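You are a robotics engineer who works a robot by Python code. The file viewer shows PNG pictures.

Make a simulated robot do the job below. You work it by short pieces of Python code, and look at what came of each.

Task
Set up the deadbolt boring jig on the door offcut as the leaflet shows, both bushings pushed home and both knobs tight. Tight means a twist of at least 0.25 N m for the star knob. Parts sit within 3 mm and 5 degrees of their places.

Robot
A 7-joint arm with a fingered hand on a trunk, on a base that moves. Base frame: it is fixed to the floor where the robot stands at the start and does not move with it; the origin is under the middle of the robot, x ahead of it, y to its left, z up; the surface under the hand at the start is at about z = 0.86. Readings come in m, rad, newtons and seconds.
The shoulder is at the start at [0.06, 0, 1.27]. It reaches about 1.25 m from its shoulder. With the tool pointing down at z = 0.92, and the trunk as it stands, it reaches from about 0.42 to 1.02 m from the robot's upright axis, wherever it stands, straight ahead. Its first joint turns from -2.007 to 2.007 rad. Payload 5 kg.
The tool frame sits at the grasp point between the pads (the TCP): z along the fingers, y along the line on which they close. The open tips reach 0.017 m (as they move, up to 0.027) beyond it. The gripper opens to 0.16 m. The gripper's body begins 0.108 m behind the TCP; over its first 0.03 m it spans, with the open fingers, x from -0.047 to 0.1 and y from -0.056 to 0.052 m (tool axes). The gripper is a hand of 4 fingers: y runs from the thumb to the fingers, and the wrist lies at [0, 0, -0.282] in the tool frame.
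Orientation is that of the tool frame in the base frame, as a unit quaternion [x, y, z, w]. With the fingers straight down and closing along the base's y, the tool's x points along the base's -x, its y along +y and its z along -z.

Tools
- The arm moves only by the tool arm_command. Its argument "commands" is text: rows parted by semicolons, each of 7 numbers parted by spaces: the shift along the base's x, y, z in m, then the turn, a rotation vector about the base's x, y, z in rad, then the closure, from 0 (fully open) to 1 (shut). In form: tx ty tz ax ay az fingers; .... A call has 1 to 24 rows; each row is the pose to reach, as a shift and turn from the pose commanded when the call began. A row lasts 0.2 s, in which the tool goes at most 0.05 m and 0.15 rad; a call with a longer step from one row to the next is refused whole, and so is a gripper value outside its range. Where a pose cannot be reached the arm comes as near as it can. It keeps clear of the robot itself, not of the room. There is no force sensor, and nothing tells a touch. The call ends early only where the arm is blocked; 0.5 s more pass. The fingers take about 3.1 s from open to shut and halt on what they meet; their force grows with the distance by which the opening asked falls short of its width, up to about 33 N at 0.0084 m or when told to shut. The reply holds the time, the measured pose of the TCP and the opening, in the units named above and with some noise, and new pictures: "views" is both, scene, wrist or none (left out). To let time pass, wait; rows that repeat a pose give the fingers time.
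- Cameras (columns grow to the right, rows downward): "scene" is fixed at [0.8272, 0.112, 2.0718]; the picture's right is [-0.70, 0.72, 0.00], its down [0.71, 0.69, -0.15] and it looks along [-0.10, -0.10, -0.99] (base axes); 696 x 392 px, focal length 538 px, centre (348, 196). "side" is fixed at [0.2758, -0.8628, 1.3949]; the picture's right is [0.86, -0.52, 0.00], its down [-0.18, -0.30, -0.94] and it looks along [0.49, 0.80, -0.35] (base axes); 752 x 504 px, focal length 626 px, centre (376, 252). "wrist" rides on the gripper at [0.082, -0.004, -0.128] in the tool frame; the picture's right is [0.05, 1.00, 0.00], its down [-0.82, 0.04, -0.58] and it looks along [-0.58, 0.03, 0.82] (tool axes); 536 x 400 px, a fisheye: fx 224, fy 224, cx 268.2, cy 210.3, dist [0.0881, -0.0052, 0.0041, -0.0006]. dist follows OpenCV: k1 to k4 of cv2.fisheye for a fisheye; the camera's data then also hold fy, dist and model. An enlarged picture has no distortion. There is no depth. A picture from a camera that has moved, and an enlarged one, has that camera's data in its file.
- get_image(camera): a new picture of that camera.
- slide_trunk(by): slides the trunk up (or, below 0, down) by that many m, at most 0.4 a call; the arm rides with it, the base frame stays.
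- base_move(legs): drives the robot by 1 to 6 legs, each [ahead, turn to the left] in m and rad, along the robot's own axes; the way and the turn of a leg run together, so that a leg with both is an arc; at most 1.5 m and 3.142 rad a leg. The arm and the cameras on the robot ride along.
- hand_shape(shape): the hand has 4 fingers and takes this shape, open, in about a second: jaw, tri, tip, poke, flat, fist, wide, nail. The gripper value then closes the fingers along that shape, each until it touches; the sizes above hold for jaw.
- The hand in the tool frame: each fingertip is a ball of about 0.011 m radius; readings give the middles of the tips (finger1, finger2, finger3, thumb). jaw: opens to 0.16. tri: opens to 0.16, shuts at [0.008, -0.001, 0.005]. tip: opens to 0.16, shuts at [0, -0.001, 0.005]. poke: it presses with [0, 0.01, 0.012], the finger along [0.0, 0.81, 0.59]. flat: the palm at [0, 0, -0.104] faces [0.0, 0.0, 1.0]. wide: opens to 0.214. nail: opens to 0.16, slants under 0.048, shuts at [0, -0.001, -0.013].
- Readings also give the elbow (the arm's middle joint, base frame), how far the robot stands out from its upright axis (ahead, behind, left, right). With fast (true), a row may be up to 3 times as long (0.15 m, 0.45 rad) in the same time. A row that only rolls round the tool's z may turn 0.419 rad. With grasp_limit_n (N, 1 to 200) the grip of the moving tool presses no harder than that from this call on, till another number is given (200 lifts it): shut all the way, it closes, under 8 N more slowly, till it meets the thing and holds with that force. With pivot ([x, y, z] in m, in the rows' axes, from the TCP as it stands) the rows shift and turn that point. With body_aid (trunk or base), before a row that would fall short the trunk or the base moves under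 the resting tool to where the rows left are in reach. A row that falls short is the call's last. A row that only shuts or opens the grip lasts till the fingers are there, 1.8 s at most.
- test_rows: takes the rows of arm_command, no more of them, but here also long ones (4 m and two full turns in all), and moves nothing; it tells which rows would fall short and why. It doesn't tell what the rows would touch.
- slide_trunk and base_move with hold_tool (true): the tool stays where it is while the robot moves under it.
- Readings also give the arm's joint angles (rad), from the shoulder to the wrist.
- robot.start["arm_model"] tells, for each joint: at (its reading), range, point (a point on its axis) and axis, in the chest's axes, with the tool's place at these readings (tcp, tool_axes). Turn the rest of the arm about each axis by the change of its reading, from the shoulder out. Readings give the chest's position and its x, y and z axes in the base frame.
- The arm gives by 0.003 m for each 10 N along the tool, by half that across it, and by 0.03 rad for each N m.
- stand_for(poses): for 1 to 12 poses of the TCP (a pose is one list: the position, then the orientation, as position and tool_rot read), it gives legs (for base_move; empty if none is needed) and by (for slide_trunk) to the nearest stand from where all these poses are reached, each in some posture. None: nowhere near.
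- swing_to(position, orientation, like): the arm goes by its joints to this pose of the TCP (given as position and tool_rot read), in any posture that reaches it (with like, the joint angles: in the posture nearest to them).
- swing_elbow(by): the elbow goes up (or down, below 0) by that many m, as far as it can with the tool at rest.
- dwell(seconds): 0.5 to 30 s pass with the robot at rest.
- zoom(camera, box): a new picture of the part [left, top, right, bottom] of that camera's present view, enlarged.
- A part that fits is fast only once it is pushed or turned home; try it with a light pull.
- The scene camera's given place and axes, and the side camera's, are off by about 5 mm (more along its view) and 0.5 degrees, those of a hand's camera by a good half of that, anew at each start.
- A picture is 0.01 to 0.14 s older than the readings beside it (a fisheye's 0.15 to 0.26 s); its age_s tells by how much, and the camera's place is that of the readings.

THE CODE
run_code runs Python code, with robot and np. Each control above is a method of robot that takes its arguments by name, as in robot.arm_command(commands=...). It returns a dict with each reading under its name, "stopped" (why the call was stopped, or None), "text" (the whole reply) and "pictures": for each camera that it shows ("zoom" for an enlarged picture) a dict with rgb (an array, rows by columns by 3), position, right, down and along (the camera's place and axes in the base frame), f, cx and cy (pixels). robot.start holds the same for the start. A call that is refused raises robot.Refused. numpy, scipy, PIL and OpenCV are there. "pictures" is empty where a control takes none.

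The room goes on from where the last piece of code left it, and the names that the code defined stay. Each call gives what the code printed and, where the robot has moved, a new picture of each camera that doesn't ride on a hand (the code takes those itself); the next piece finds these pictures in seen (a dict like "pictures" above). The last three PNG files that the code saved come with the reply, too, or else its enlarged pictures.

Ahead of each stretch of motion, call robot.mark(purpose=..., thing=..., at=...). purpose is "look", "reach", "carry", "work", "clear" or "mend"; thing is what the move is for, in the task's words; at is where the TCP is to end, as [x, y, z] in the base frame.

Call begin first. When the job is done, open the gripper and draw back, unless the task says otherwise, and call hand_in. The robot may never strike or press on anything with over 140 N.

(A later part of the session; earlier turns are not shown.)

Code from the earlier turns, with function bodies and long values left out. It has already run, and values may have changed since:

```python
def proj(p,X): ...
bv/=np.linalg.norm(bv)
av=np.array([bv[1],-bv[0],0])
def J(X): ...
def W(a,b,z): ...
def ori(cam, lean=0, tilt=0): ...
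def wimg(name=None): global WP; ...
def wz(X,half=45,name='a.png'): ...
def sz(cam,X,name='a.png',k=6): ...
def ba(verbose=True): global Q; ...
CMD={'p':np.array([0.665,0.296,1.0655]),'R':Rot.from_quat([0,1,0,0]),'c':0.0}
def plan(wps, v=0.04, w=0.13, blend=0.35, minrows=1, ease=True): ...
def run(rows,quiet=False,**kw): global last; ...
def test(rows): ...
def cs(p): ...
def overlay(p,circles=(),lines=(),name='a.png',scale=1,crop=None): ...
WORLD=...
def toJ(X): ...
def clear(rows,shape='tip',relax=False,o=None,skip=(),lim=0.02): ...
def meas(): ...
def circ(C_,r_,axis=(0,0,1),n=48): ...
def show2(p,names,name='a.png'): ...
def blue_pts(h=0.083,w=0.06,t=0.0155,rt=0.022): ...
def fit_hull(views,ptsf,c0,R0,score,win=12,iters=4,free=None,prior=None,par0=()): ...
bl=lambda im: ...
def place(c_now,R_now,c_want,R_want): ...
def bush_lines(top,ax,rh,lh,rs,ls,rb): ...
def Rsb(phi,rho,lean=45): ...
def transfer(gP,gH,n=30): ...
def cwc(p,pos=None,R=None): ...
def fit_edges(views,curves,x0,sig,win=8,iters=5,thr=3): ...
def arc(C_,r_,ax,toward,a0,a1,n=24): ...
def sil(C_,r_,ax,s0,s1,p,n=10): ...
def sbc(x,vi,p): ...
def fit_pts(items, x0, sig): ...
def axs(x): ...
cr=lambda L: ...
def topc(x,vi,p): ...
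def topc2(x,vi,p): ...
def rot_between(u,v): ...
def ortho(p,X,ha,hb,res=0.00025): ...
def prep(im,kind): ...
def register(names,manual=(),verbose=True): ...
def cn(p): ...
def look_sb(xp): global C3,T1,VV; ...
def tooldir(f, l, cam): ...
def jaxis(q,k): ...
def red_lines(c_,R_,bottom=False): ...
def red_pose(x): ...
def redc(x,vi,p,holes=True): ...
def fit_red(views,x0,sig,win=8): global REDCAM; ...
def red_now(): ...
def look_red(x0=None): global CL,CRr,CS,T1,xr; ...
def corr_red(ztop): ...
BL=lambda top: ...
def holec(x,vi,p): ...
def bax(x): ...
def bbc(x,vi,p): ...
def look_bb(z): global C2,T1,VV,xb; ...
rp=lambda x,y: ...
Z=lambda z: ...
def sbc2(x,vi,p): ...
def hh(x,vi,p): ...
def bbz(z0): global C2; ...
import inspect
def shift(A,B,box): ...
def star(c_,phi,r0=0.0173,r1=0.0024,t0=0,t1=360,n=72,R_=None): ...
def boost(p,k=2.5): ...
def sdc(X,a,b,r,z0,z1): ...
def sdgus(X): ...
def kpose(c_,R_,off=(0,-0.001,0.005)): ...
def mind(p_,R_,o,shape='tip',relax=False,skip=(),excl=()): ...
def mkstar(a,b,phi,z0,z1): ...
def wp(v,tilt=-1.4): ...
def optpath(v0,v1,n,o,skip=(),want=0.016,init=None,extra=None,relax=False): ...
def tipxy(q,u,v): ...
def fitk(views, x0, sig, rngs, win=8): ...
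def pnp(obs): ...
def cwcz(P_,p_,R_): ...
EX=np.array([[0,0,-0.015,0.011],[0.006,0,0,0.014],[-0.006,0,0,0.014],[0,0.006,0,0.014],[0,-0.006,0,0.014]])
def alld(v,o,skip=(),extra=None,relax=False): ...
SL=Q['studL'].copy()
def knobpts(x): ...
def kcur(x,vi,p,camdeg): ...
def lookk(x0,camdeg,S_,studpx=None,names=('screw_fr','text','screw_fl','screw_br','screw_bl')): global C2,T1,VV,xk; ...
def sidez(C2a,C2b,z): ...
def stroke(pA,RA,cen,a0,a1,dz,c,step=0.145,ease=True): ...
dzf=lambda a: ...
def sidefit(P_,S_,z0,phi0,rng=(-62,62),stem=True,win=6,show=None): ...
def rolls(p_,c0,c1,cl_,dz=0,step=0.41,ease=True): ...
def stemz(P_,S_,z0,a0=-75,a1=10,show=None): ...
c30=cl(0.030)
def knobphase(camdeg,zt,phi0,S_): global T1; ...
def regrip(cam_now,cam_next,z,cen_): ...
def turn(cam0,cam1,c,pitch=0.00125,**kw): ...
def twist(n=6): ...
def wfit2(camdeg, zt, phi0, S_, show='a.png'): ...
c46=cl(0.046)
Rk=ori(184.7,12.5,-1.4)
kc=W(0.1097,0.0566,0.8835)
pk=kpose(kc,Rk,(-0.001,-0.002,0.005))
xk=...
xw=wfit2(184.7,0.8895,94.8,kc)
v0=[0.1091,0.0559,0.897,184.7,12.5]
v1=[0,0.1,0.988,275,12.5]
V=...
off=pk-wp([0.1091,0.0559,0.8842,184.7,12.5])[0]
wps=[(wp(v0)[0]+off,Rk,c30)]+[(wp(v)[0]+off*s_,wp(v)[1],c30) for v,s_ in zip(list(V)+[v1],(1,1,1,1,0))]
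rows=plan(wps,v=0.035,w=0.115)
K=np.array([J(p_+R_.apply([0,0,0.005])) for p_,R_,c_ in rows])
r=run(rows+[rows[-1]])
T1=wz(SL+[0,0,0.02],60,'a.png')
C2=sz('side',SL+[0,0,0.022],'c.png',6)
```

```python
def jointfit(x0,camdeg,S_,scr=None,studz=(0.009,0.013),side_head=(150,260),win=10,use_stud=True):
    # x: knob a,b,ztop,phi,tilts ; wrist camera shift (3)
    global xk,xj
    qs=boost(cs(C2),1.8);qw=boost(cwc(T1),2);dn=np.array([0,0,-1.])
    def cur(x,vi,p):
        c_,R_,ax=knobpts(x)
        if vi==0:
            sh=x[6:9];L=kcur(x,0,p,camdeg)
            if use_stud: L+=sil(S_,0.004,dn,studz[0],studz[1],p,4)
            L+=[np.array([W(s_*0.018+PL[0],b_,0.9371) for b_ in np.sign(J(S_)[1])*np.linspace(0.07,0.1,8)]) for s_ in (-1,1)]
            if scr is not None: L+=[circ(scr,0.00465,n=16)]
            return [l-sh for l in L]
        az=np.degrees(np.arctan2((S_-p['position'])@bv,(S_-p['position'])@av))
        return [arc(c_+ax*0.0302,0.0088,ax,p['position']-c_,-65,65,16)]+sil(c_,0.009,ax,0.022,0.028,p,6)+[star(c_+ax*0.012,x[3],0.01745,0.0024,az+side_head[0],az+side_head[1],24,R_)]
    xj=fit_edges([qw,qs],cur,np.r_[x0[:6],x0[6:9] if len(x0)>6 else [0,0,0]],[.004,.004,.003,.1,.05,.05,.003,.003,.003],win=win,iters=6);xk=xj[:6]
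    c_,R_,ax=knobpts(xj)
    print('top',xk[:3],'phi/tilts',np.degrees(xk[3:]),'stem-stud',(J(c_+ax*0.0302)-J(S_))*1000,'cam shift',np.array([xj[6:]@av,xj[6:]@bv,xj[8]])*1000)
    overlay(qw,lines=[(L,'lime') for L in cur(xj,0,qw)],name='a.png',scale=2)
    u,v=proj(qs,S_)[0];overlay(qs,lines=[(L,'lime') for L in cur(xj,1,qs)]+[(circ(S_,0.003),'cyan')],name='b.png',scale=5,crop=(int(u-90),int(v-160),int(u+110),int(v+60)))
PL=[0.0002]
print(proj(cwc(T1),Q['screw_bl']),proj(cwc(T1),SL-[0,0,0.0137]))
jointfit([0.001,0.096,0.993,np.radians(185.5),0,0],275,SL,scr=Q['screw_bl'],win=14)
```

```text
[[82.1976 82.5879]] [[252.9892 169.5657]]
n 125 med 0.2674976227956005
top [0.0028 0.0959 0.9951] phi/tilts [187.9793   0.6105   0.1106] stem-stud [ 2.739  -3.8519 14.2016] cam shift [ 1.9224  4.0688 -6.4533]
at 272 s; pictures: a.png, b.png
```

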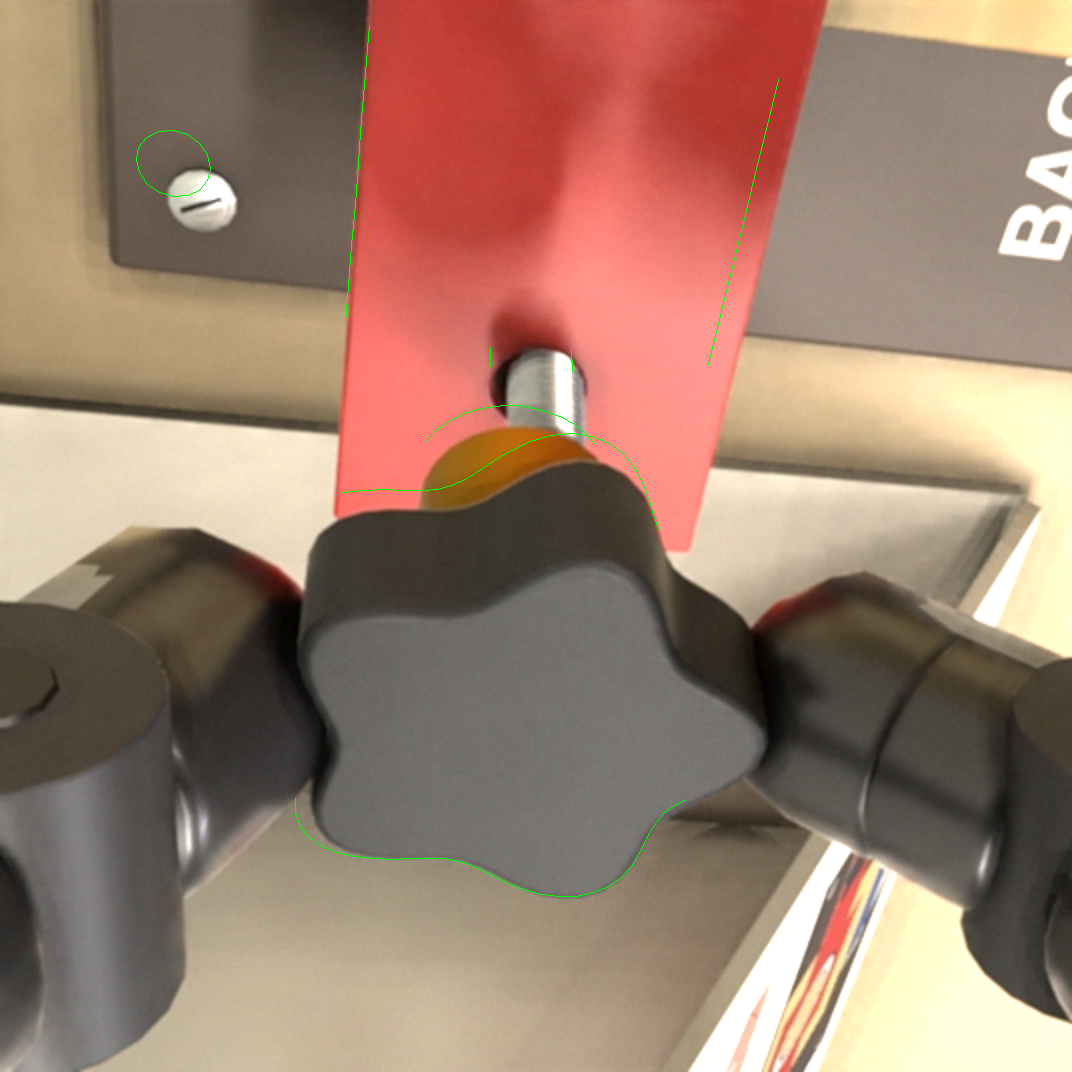

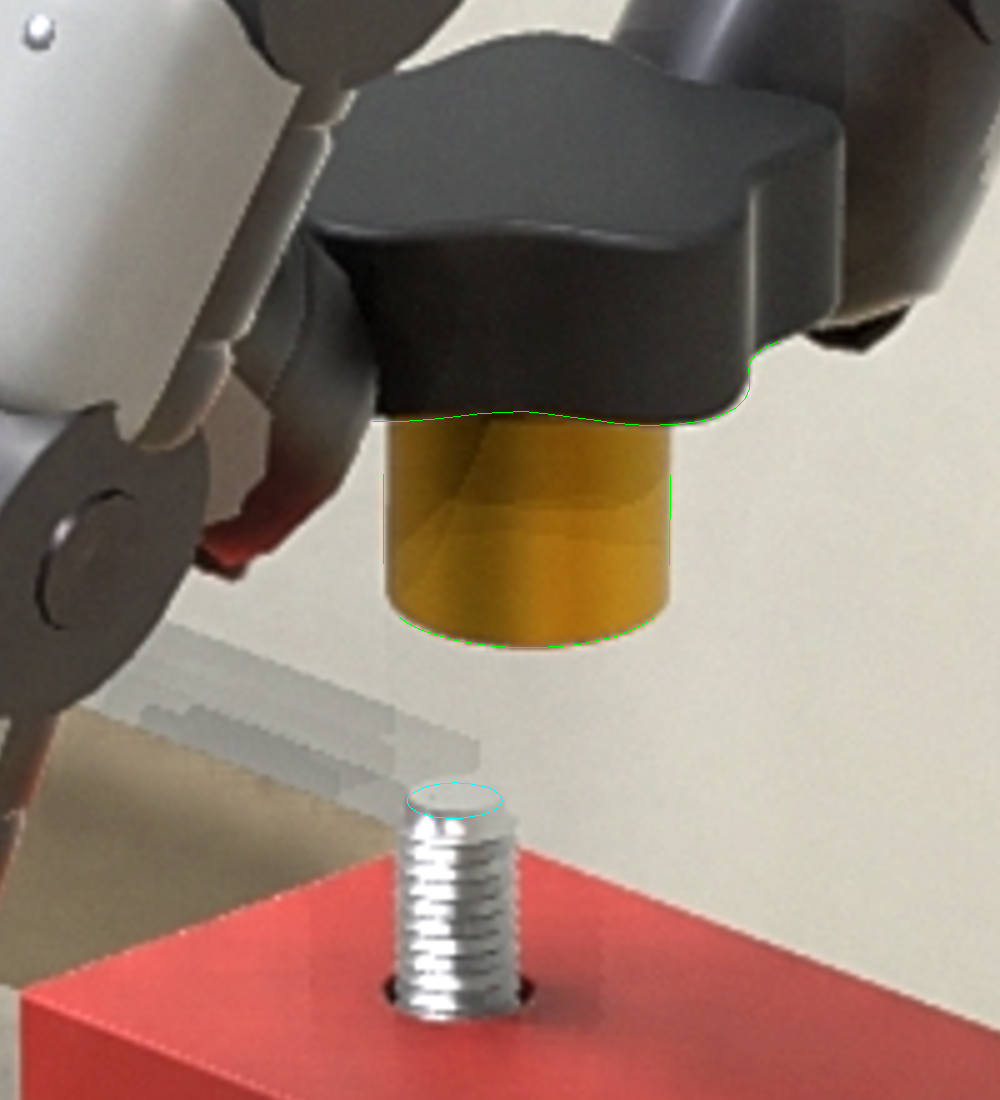

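```python
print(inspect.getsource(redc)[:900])
d=pnp([(T1,Q['screw_bl'],(101,100)),(T1,SL-[0,0,0.0137],(273,190))]);print(d[:3]@av,d[:3]@bv,d[2],d[3:])
xc=fit_edges([boost(cwc(T1),2)],lambda x,vi,p:kcur(x,vi,p,275),np.array([0.0005,0.1,0.993,np.radians(186),0,0]),[.003,.003,.002,.1,.05,.05],win=12,iters=6);print(xc,np.degrees(xc[3:]))
overlay(boost(cwc(T1),2),lines=[(L,'lime') for L in kcur(xc,0,cwc(T1),275)],name='c.png')
```

```text
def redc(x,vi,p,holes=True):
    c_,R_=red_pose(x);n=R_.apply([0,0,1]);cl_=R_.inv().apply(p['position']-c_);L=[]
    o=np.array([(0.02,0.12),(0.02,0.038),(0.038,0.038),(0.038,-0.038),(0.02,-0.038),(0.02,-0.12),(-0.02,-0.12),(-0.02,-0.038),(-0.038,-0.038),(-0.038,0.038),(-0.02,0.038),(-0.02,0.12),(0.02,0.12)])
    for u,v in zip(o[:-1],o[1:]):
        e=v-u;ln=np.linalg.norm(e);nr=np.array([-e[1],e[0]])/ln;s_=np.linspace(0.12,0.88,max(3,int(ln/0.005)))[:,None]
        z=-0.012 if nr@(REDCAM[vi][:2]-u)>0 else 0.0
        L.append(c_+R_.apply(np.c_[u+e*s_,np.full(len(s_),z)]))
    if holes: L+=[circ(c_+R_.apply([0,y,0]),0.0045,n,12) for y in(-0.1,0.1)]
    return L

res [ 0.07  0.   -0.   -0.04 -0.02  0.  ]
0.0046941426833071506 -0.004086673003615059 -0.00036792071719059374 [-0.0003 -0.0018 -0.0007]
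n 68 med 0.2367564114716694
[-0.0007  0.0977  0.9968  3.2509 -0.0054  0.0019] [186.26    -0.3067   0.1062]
at 272 s; pictures: c.png
```

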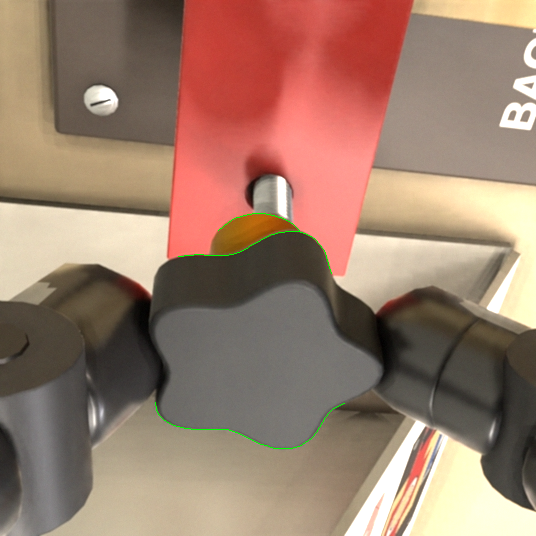

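```python
def jointfit(x0,camdeg,S_,scr=None,studz=(0.008,0.0125),side_head=(150,260),win=6,use_stud=True):
    global xk,xj
    qs=boost(cs(C2),1.8);qw=boost(cwc(T1),2);dn=np.array([0,0,-1.])
    def cur(x,vi,p):
        c_,R_,ax=knobpts(x)
        if vi==0:
            sh=x[6:9];L=kcur(x,0,p,camdeg)
            if use_stud: L+=sil(S_,0.004,dn,studz[0],studz[1],p,4)
            L+=[np.array([W(s_*0.02+x[9],b_,0.9371) for b_ in np.linspace(0.07,0.1,8)]) for s_ in (-1,1)]
            if scr is not None: L+=[circ(scr,0.0045,n=16)]
            return [l-sh for l in L]
        az=np.degrees(np.arctan2((S_-p['position'])@bv,(S_-p['position'])@av))
        return [arc(c_+ax*0.0302,0.0088,ax,p['position']-c_,-65,65,16)]+sil(c_,0.009,ax,0.022,0.028,p,6)+[star(c_+ax*0.012,x[3],0.01745,0.0024,az+side_head[0],az+side_head[1],24,R_)]
    xj=fit_edges([qw,qs],cur,np.array(x0),[.004,.004,.003,.1,.05,.05,.003,.003,.003,.001],win=win,iters=6);xk=xj[:6]
    c_,R_,ax=knobpts(xj)
    print('top',xk[:3],'phi/tilts',np.degrees(xk[3:]),'stem-stud',(J(c_+ax*0.0302)-J(S_))*1000,'cam shift',np.array([xj[6:9]@av,xj[6:9]@bv,xj[8]])*1000,'plate',xj[9])
    overlay(qw,lines=[(L,'lime') for L in cur(xj,0,qw)],name='a.png',scale=2)
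    u,v=proj(qs,S_)[0];overlay(qs,lines=[(L,'lime') for L in cur(xj,1,qs)]+[(circ(S_,0.003),'cyan')],name='b.png',scale=5,crop=(int(u-90),int(v-160),int(u+110),int(v+60)))
sh=av*0.004-bv*0.003+[0,0,-0.0013]
jointfit([-0.0007+0.004,0.0977-0.003,0.9955,np.radians(186.3),0,0,*sh,0.0005],275,SL,scr=Q['screw_bl'],win=8)
```

```text
n 154 med 0.24536997007067723
top [0.0022 0.0954 0.9953] phi/tilts [186.2419  -0.1832   0.1231] stem-stud [ 2.1714 -4.706  14.4249] cam shift [ 2.9268 -2.2223 -1.5397] plate -0.0006882583734015966
at 272 s; pictures: a.png, b.png
```

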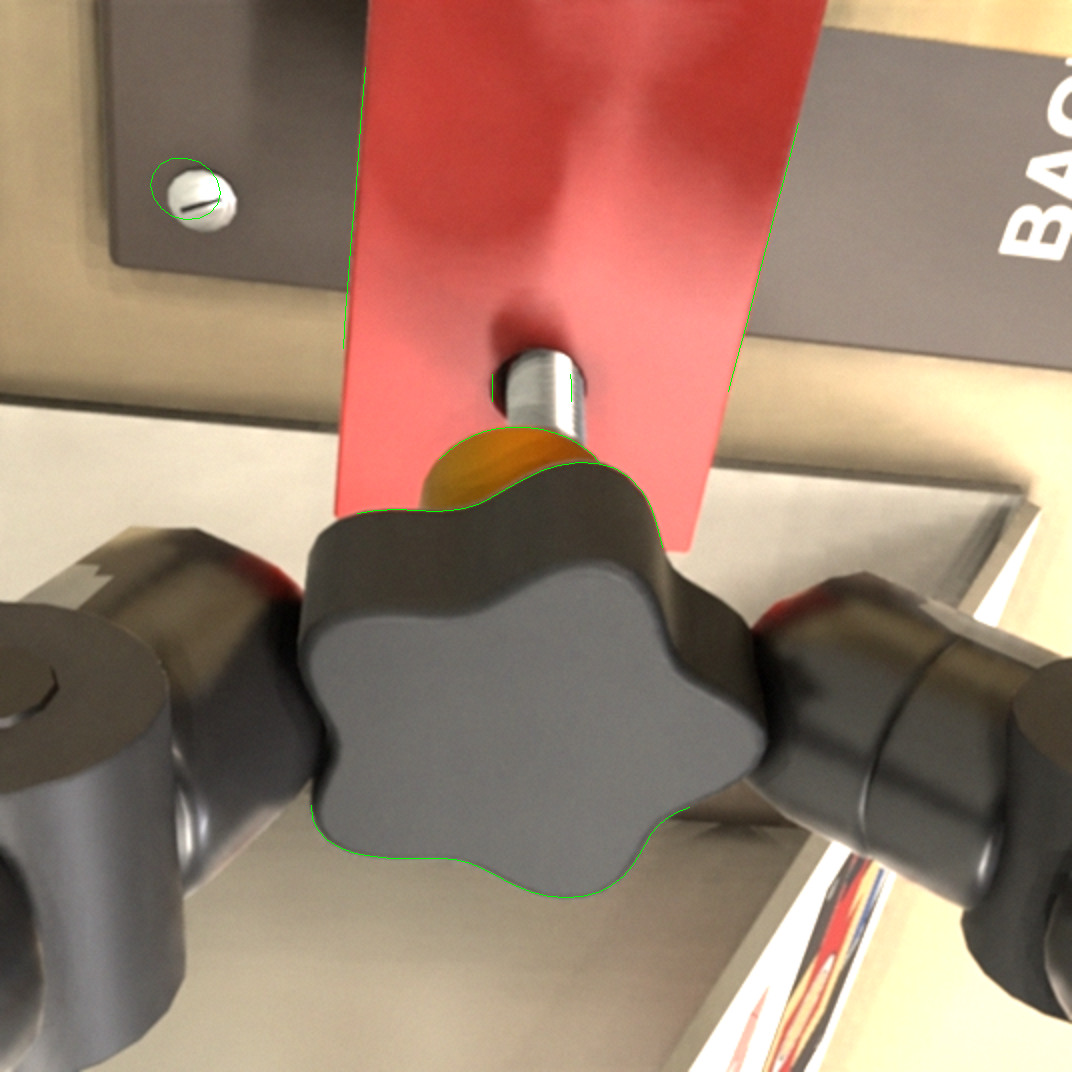

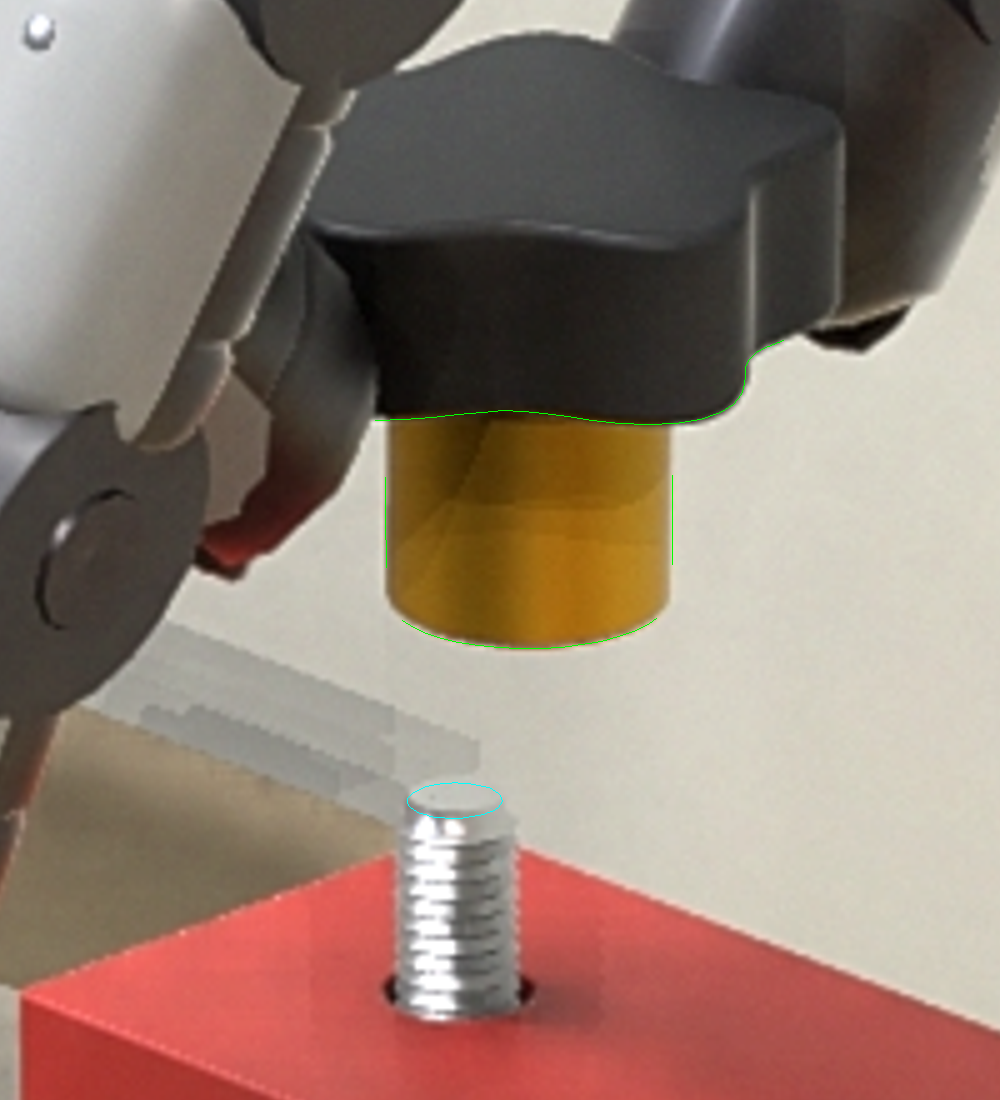

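```python
dp=-av*0.0036+bv*0.0032+[0,0,-0.0115];p0=CMD['p'].copy();R2k=CMD['R'];p1=p0+dp
robot.mark(purpose='carry',thing='star knob',at=list(p1))
r=run([(p0+dp*[0.7,0.7,0.35],R2k,c30),(p0+dp*[1,1,0.75],R2k,c30),(p1,R2k,c30),(p1,R2k,c30),(p1,R2k,c30)])
wimg();T1=wz(SL+[0,0,0.012],60,'a.png');C2=sz('side',SL+[0,0,0.022],'c.png',6)
sh=av*0.0044-bv*0.0015+[0,0,-0.002]
jointfit([0,0.1,0.9831,np.radians(186.3),0,0,*sh,0.0007],275,SL,scr=Q['screw_bl'],win=8,use_stud=False)
```

```text
t 272.6 rows 5 cmdJ [-0.0052  0.1005  0.9811] err mm [ 0.2  0.6 -1.4] mrad [ 2.4 -0.  -3.2] open 0.0354 q [0.67, 0.922, 1.14, 1.656, -0.663, 1.127, -2.859] stopped None
n 153 med 0.28924299785050644
top [-0.0017  0.0999  0.9836] phi/tilts [186.7481   0.2916   0.0147] stem-stud [-1.6951  0.0023  2.701 ] cam shift [ 2.4903 -0.8139 -1.6926] plate 0.001316678799702273
at 273 s; pictures: scene, side, c.png, a.png, b.png
```

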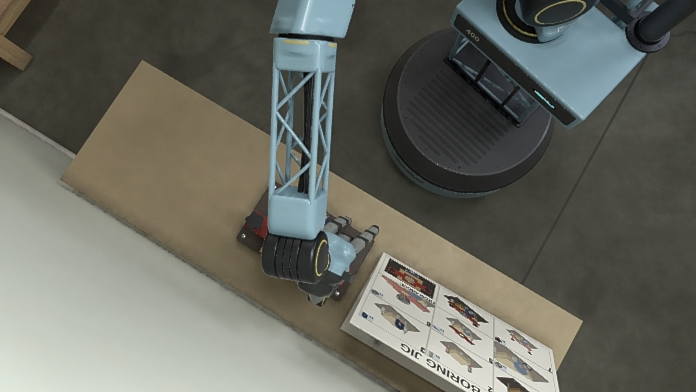

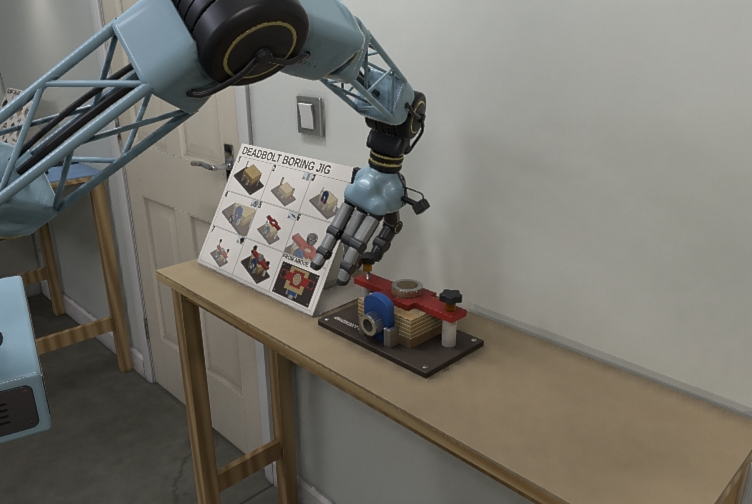

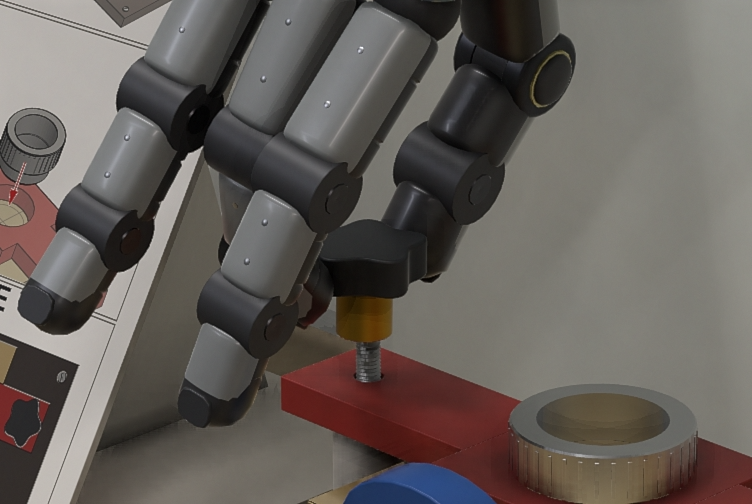

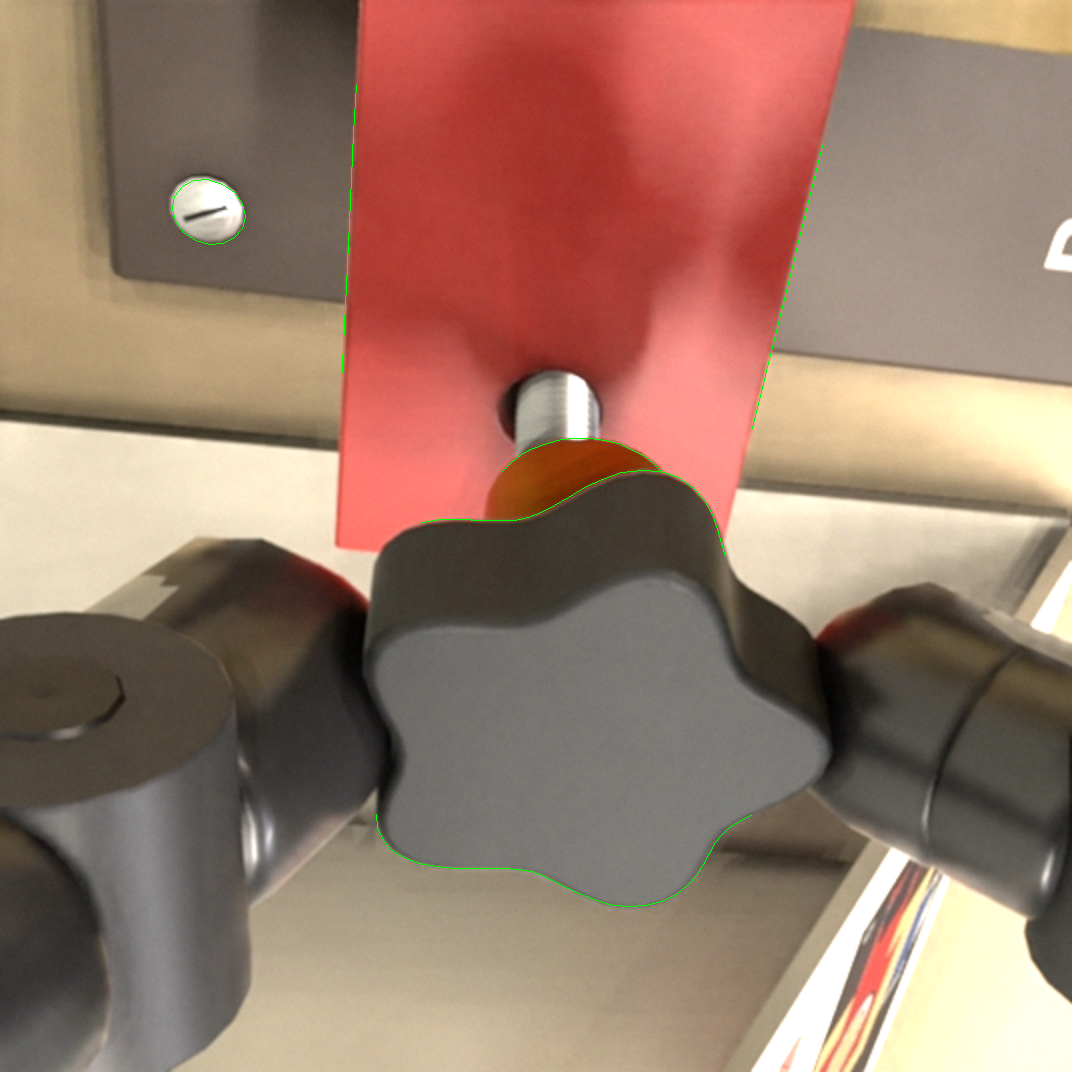

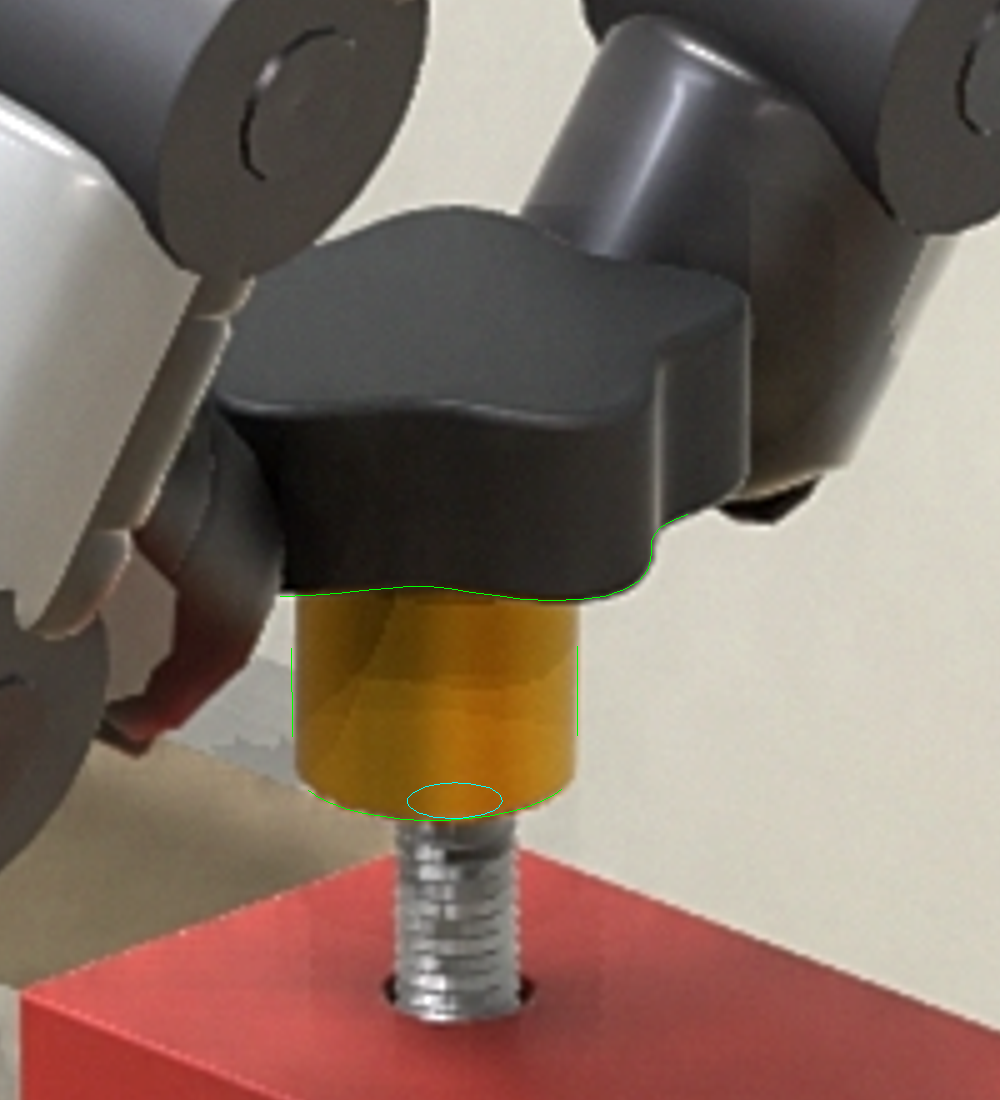

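```python
p0=CMD['p'].copy();d=av*0.0018+bv*0.0002;p2=p0+d+[0,0,-0.0055]
robot.mark(purpose='carry',thing='star knob',at=list(p2-[0,0,0.008]))
r=run([(p0+d+[0,0,-0.0008],R2k,c30),(p0+d+[0,0,-0.002],R2k,c30),(p0+d+[0,0,-0.0038],R2k,c30),(p2,R2k,c30),(p2,R2k,c30)])
wimg();T1=wz(SL+[0,0,0.012],60,'a.png');C2=sz('side',SL+[0,0,0.022],'c.png',6)
x0=xj.copy();x0[:3]=[0,0.1,0.9781];jointfit(x0,275,SL,scr=Q['screw_bl'],win=8,use_stud=False)
```

```text
t 273.9 rows 5 cmdJ [-0.0034  0.1007  0.9756] err mm [ 0.6 -0.2 -1.4] mrad [ 2.8 -2.8 -3.5] open 0.0355 q [0.668, 0.927, 1.134, 1.658, -0.668, 1.119, -2.857] stopped None
n 151 med 0.2567019687836971
top [-0.0007  0.1003  0.9789] phi/tilts [186.7757   0.5877  -0.5165] stem-stud [-0.3779  0.5318 -1.9955] cam shift [ 1.7996 -0.6603 -1.1186] plate 0.0012502003908522285
at 274 s; pictures: scene, side, c.png, a.png, b.png
```

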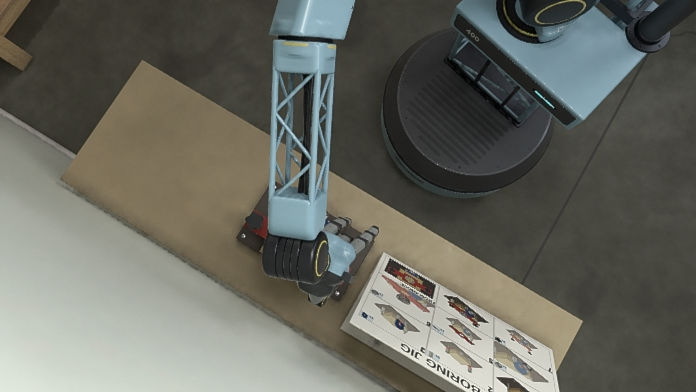

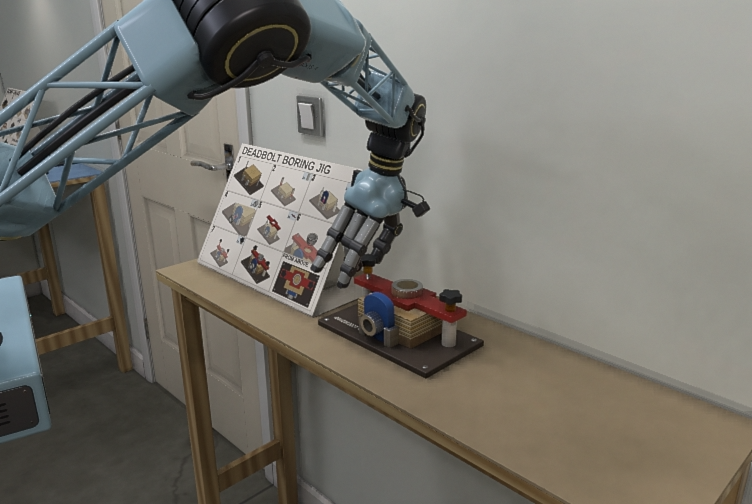

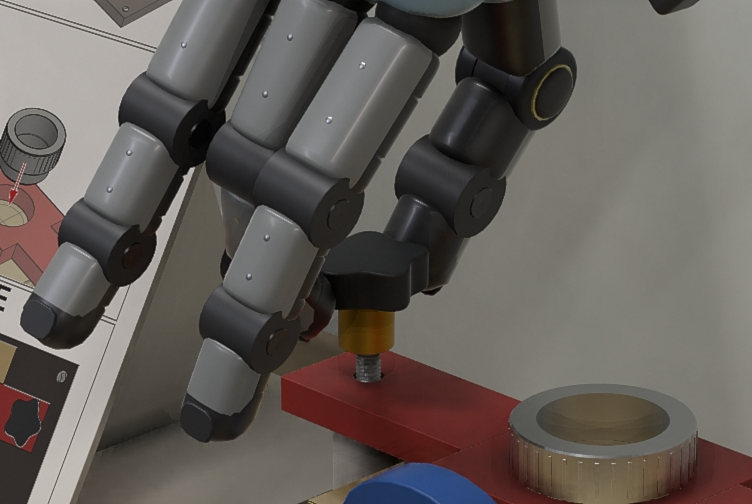

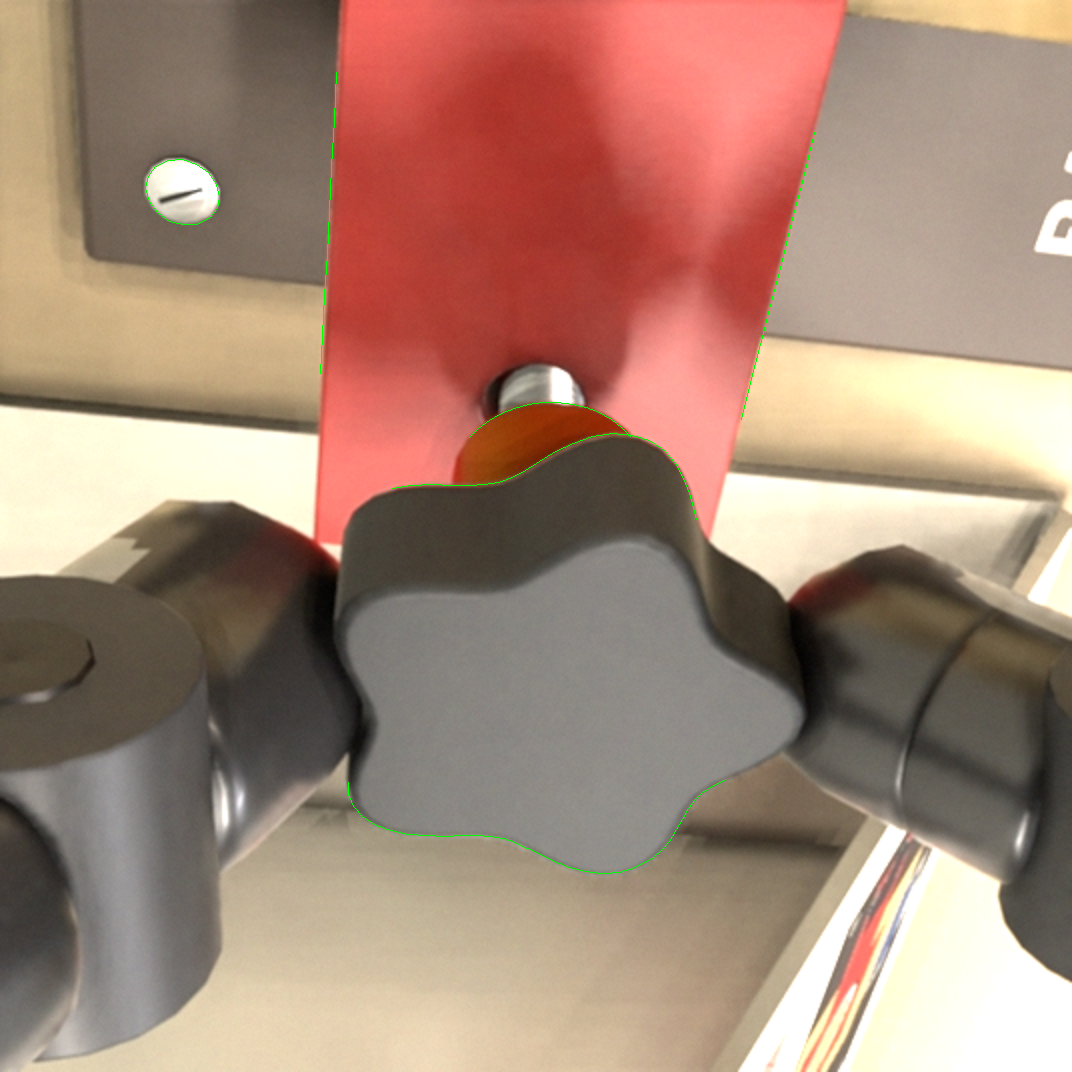

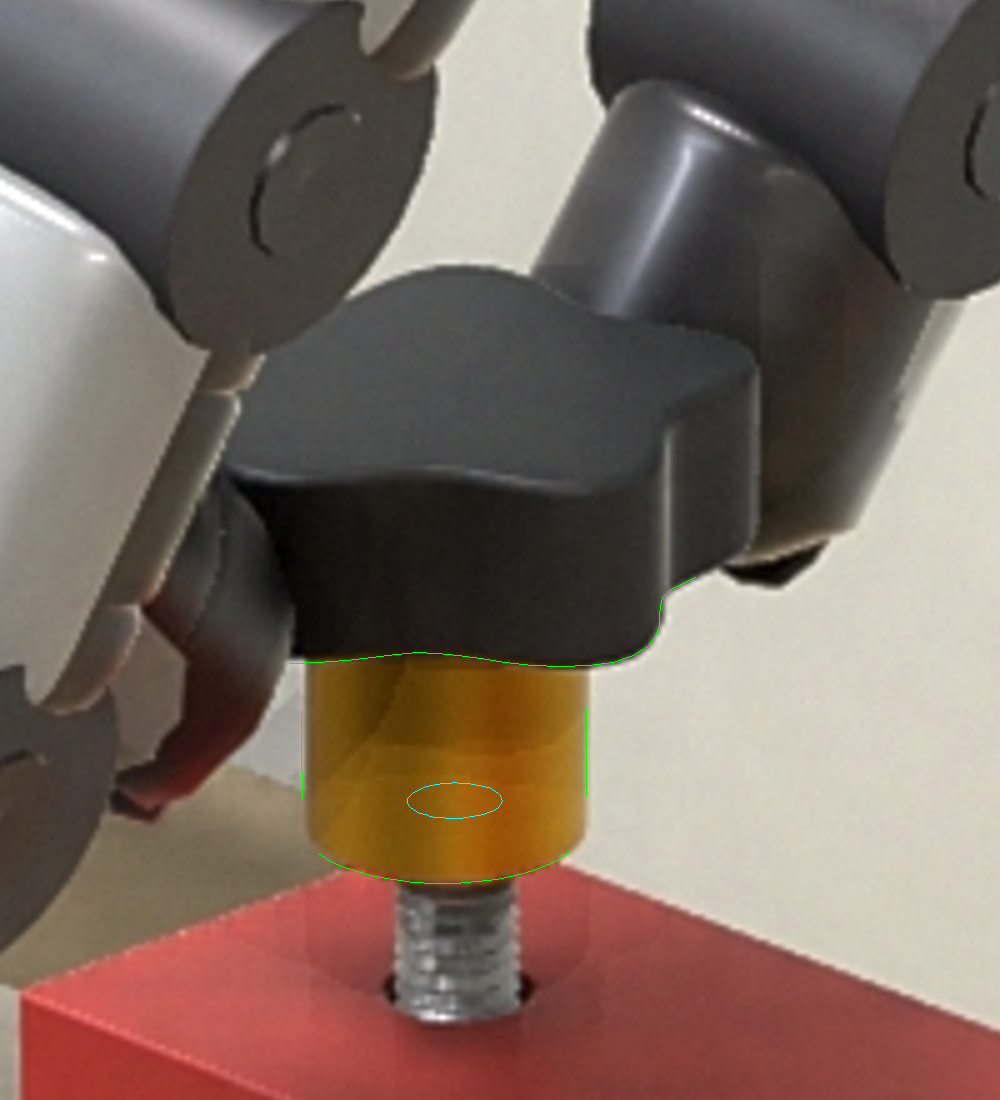

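```python
p0=CMD['p'].copy();d=av*0.0005-bv*0.0003;p3=p0+d+[0,0,-0.008]
r=run([(p0+d+[0,0,-0.002],R2k,c30),(p0+d+[0,0,-0.0045],R2k,c30),(p0+d+[0,0,-0.0065],R2k,c30),(p3,R2k,c30),(p3,R2k,c30)])
wimg();T1=wz(SL+[0,0,0.012],60,'a.png');C2=sz('side',SL+[0,0,0.022],'c.png',6)
x0=xj.copy();x0[:3]=[0,0.1,0.9725];x0[8]+=0.001;jointfit(x0,275,SL,scr=Q['screw_bl'],win=8,use_stud=False)
```

```text
t 275.0 rows 5 cmdJ [-0.0029  0.1004  0.9676] err mm [0.3 1.6 1. ] mrad [ 2.4 -0.  -3.2] open 0.0354 q [0.661, 0.935, 1.126, 1.656, -0.674, 1.114, -2.857] stopped None
n 153 med 0.25632932522083945
top [0.0003 0.1009 0.9722] phi/tilts [186.9702  -0.921   -0.369 ] stem-stud [ 0.5184  0.4043 -8.6354] cam shift [ 2.2284  0.3723 -0.3848] plate 0.0012016263430138932
at 275 s; pictures: scene, side, c.png, a.png, b.png
```

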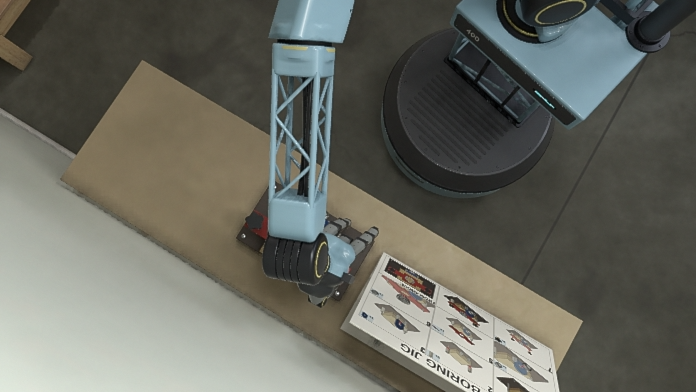

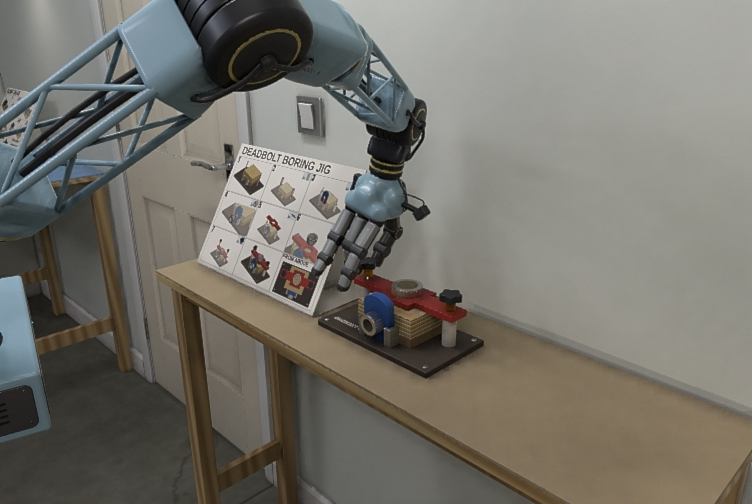

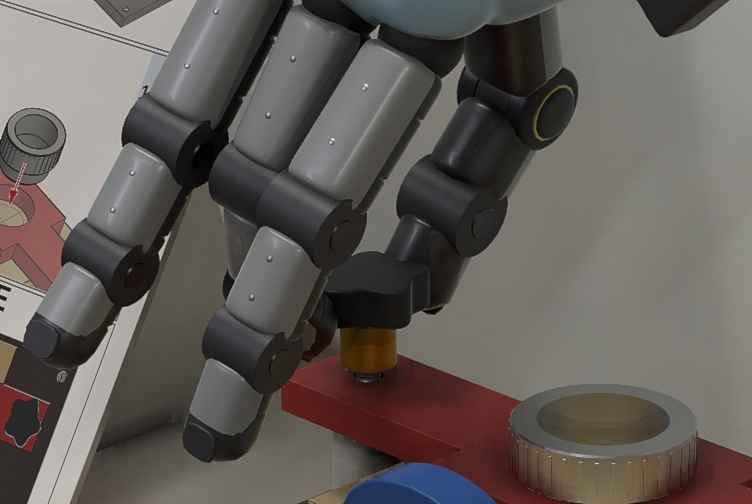

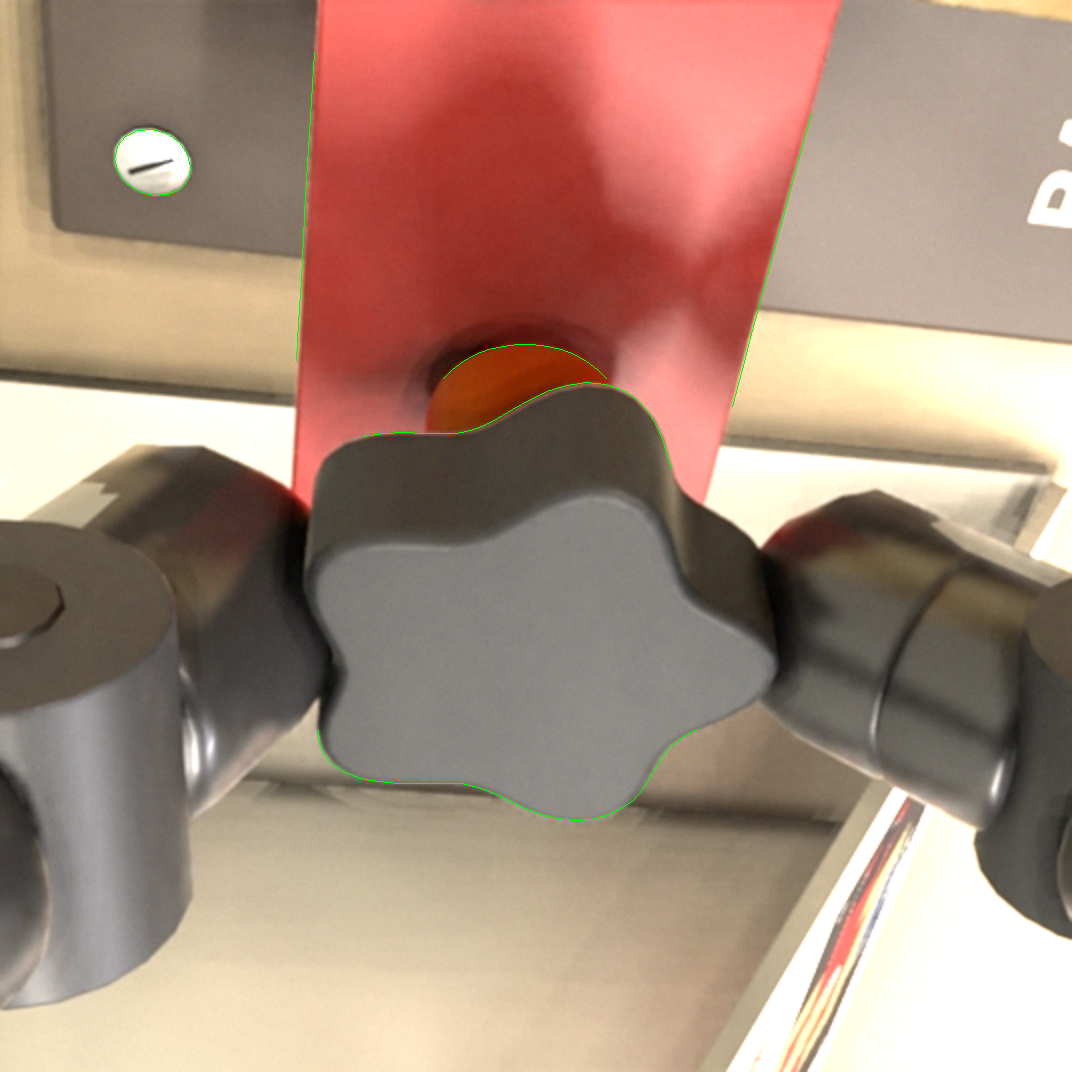

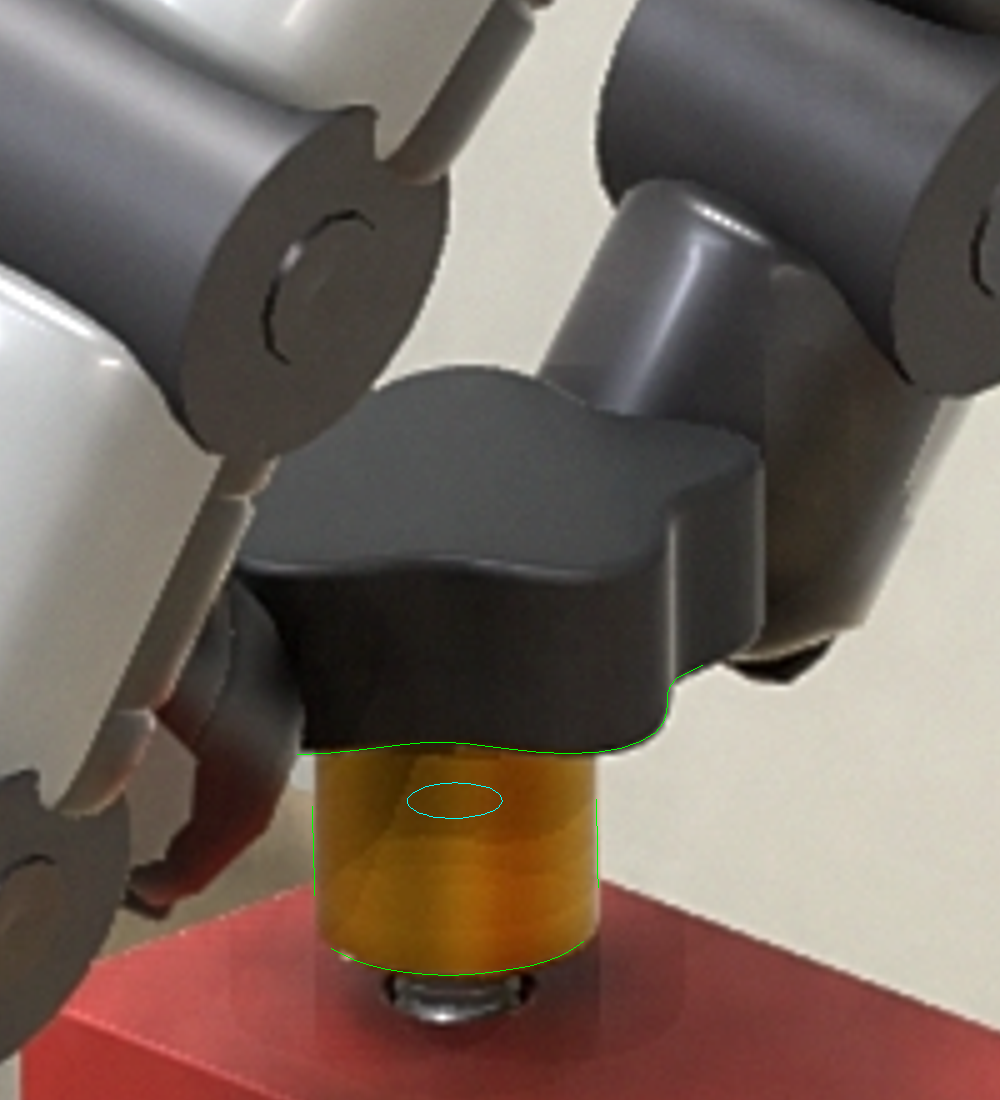

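```python
cenL=W(-0.0019,0.1003,0);pA,RA=CMD['p'].copy(),CMD['R']
rows=stroke(pA,RA,cenL,0,-43,dzf,c30);clear(rows,relax=True,o=0.035,skip=('studL','spL'),lim=0.03)
robot.mark(purpose='work',thing='star knob',at=list(rows[-1][0]))
r=run(rows+[rows[-1]]);print(r['fingertips'])
wimg('w.png');T1=wz(SL+[0,0,0.012],60,'a.png');C2=sz('side',SL+[0,0,0.022],'c.png',6)
xs=sidefit(C2,SL,0.972,np.radians(187-43),rng=(-40,40),show='b.png')
xw=wfit2(232,xs[0],187-43,SL)
t=np.linspace(0,2*np.pi,1441);rr=0.01745+0.0024*np.cos(5*t);P_=np.stack([rr*np.cos(t),rr*np.sin(t)],1)
for rb in (0.0105,0.0125): print(rb,[round(1000*np.nanmax(P_@[np.cos(a),np.sin(a)]+np.sqrt(np.where(np.abs(P_@[-np.sin(a),np.cos(a)])<rb,rb**2-(P_@[-np.sin(a),np.cos(a)])**2,np.nan))),1) for a in np.radians([0,9,18,27,36])])
def crankpose(c_,ang,r_,R_,th): return c_+r_*(np.cos(np.radians(ang))*av+np.sin(np.radians(ang))*bv)-R_.apply(th)
for o in (0.08,0.11):
  for cam in (232,245,258,270):
    for lean in (0,6,12.5):
        R_=ori(cam,lean,-1.4);m=min(mind(crankpose(W(0,0.1,0.965),a,0.03,R_,[0,-o/2-0.0125,0.004]),R_,o,skip=('studL','redA','spL')) for a in range(0,360,20))
        print(o,cam,lean,round(m[0]*1000),m[1:])
```

```text
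leaflet 18 (f3tip,row 7); blue 25 (f1tip,row 0); redA 13 (thumbtip,row 7)
t 276.8 rows 8 cmdJ [-0.0026  0.1011  0.9675] err mm [0.1 1.6 0.3] mrad [3.2 1.9 3.4] open 0.0355 q [0.632, 0.764, 0.967, 1.784, -0.564, 0.834, -2.192] stopped None
[[0.0298, 0.0941, 0.0048], [-0.0003, 0.0261, 0.0048], [-0.0309, 0.1006, 0.0024], [0.0, -0.0285, 0.0026]]
n 60 med 0.22874855850578849
top z 0.9724 phi 144.1 lat -0.07 mm
n 54 med 0.24868692410651316
knob in cmd frame [-0.0017  0.1009] phi 144.5 in tool [-0.0002 -0.0009  0.0011]
0.0105 [np.float64(30.4), np.float64(30.0), np.float64(29.0), np.float64(27.5), np.float64(25.8)]
0.0125 [np.float64(32.4), np.float64(32.0), np.float64(31.0), np.float64(29.6), np.float64(28.0)]
0.08 232 0 2 ('leaflet', 'block')
0.08 232 6 8 ('leaflet', 'f2tip')
0.08 232 12.5 8 ('leaflet', 'f2tip')
0.08 245 0 9 ('leaflet', 'palm')
0.08 245 6 21 ('leaflet', 'palm')
0.08 245 12.5 22 ('leaflet', 'f2tip')
0.08 258 0 15 ('leaflet', 'palm')
0.08 258 6 26 ('leaflet', 'palm')
0.08 258 12.5 26 ('leaflet', 'thumbtip')
0.08 270 0 18 ('leaflet', 'thumb')
0.08 270 6 24 ('leaflet', 'thumb')
0.08 270 12.5 26 ('leaflet', 'thumbtip')
0.11 232 0 8 ('leaflet', 'palm')
0.11 232 6 20 ('leaflet', 'palm')
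0.11 232 12.5 25 ('leaflet', 'thumbtip')
0.11 245 0 17 ('leaflet', 'palm')
0.11 245 6 24 ('leaflet', 'thumb')
0.11 245 12.5 26 ('leaflet', 'thumbtip')
0.11 258 0 19 ('leaflet', 'thumb')
0.11 258 6 24 ('leaflet', 'thumb')
0.11 258 12.5 26 ('leaflet', 'thumbtip')
0.11 270 0 18 ('leaflet', 'thumb')
0.11 270 6 24 ('leaflet', 'thumb')
0.11 270 12.5 26 ('leaflet', 'thumbtip')
at 277 s; pictures: scene, side, c.png, b.png, a.png
```

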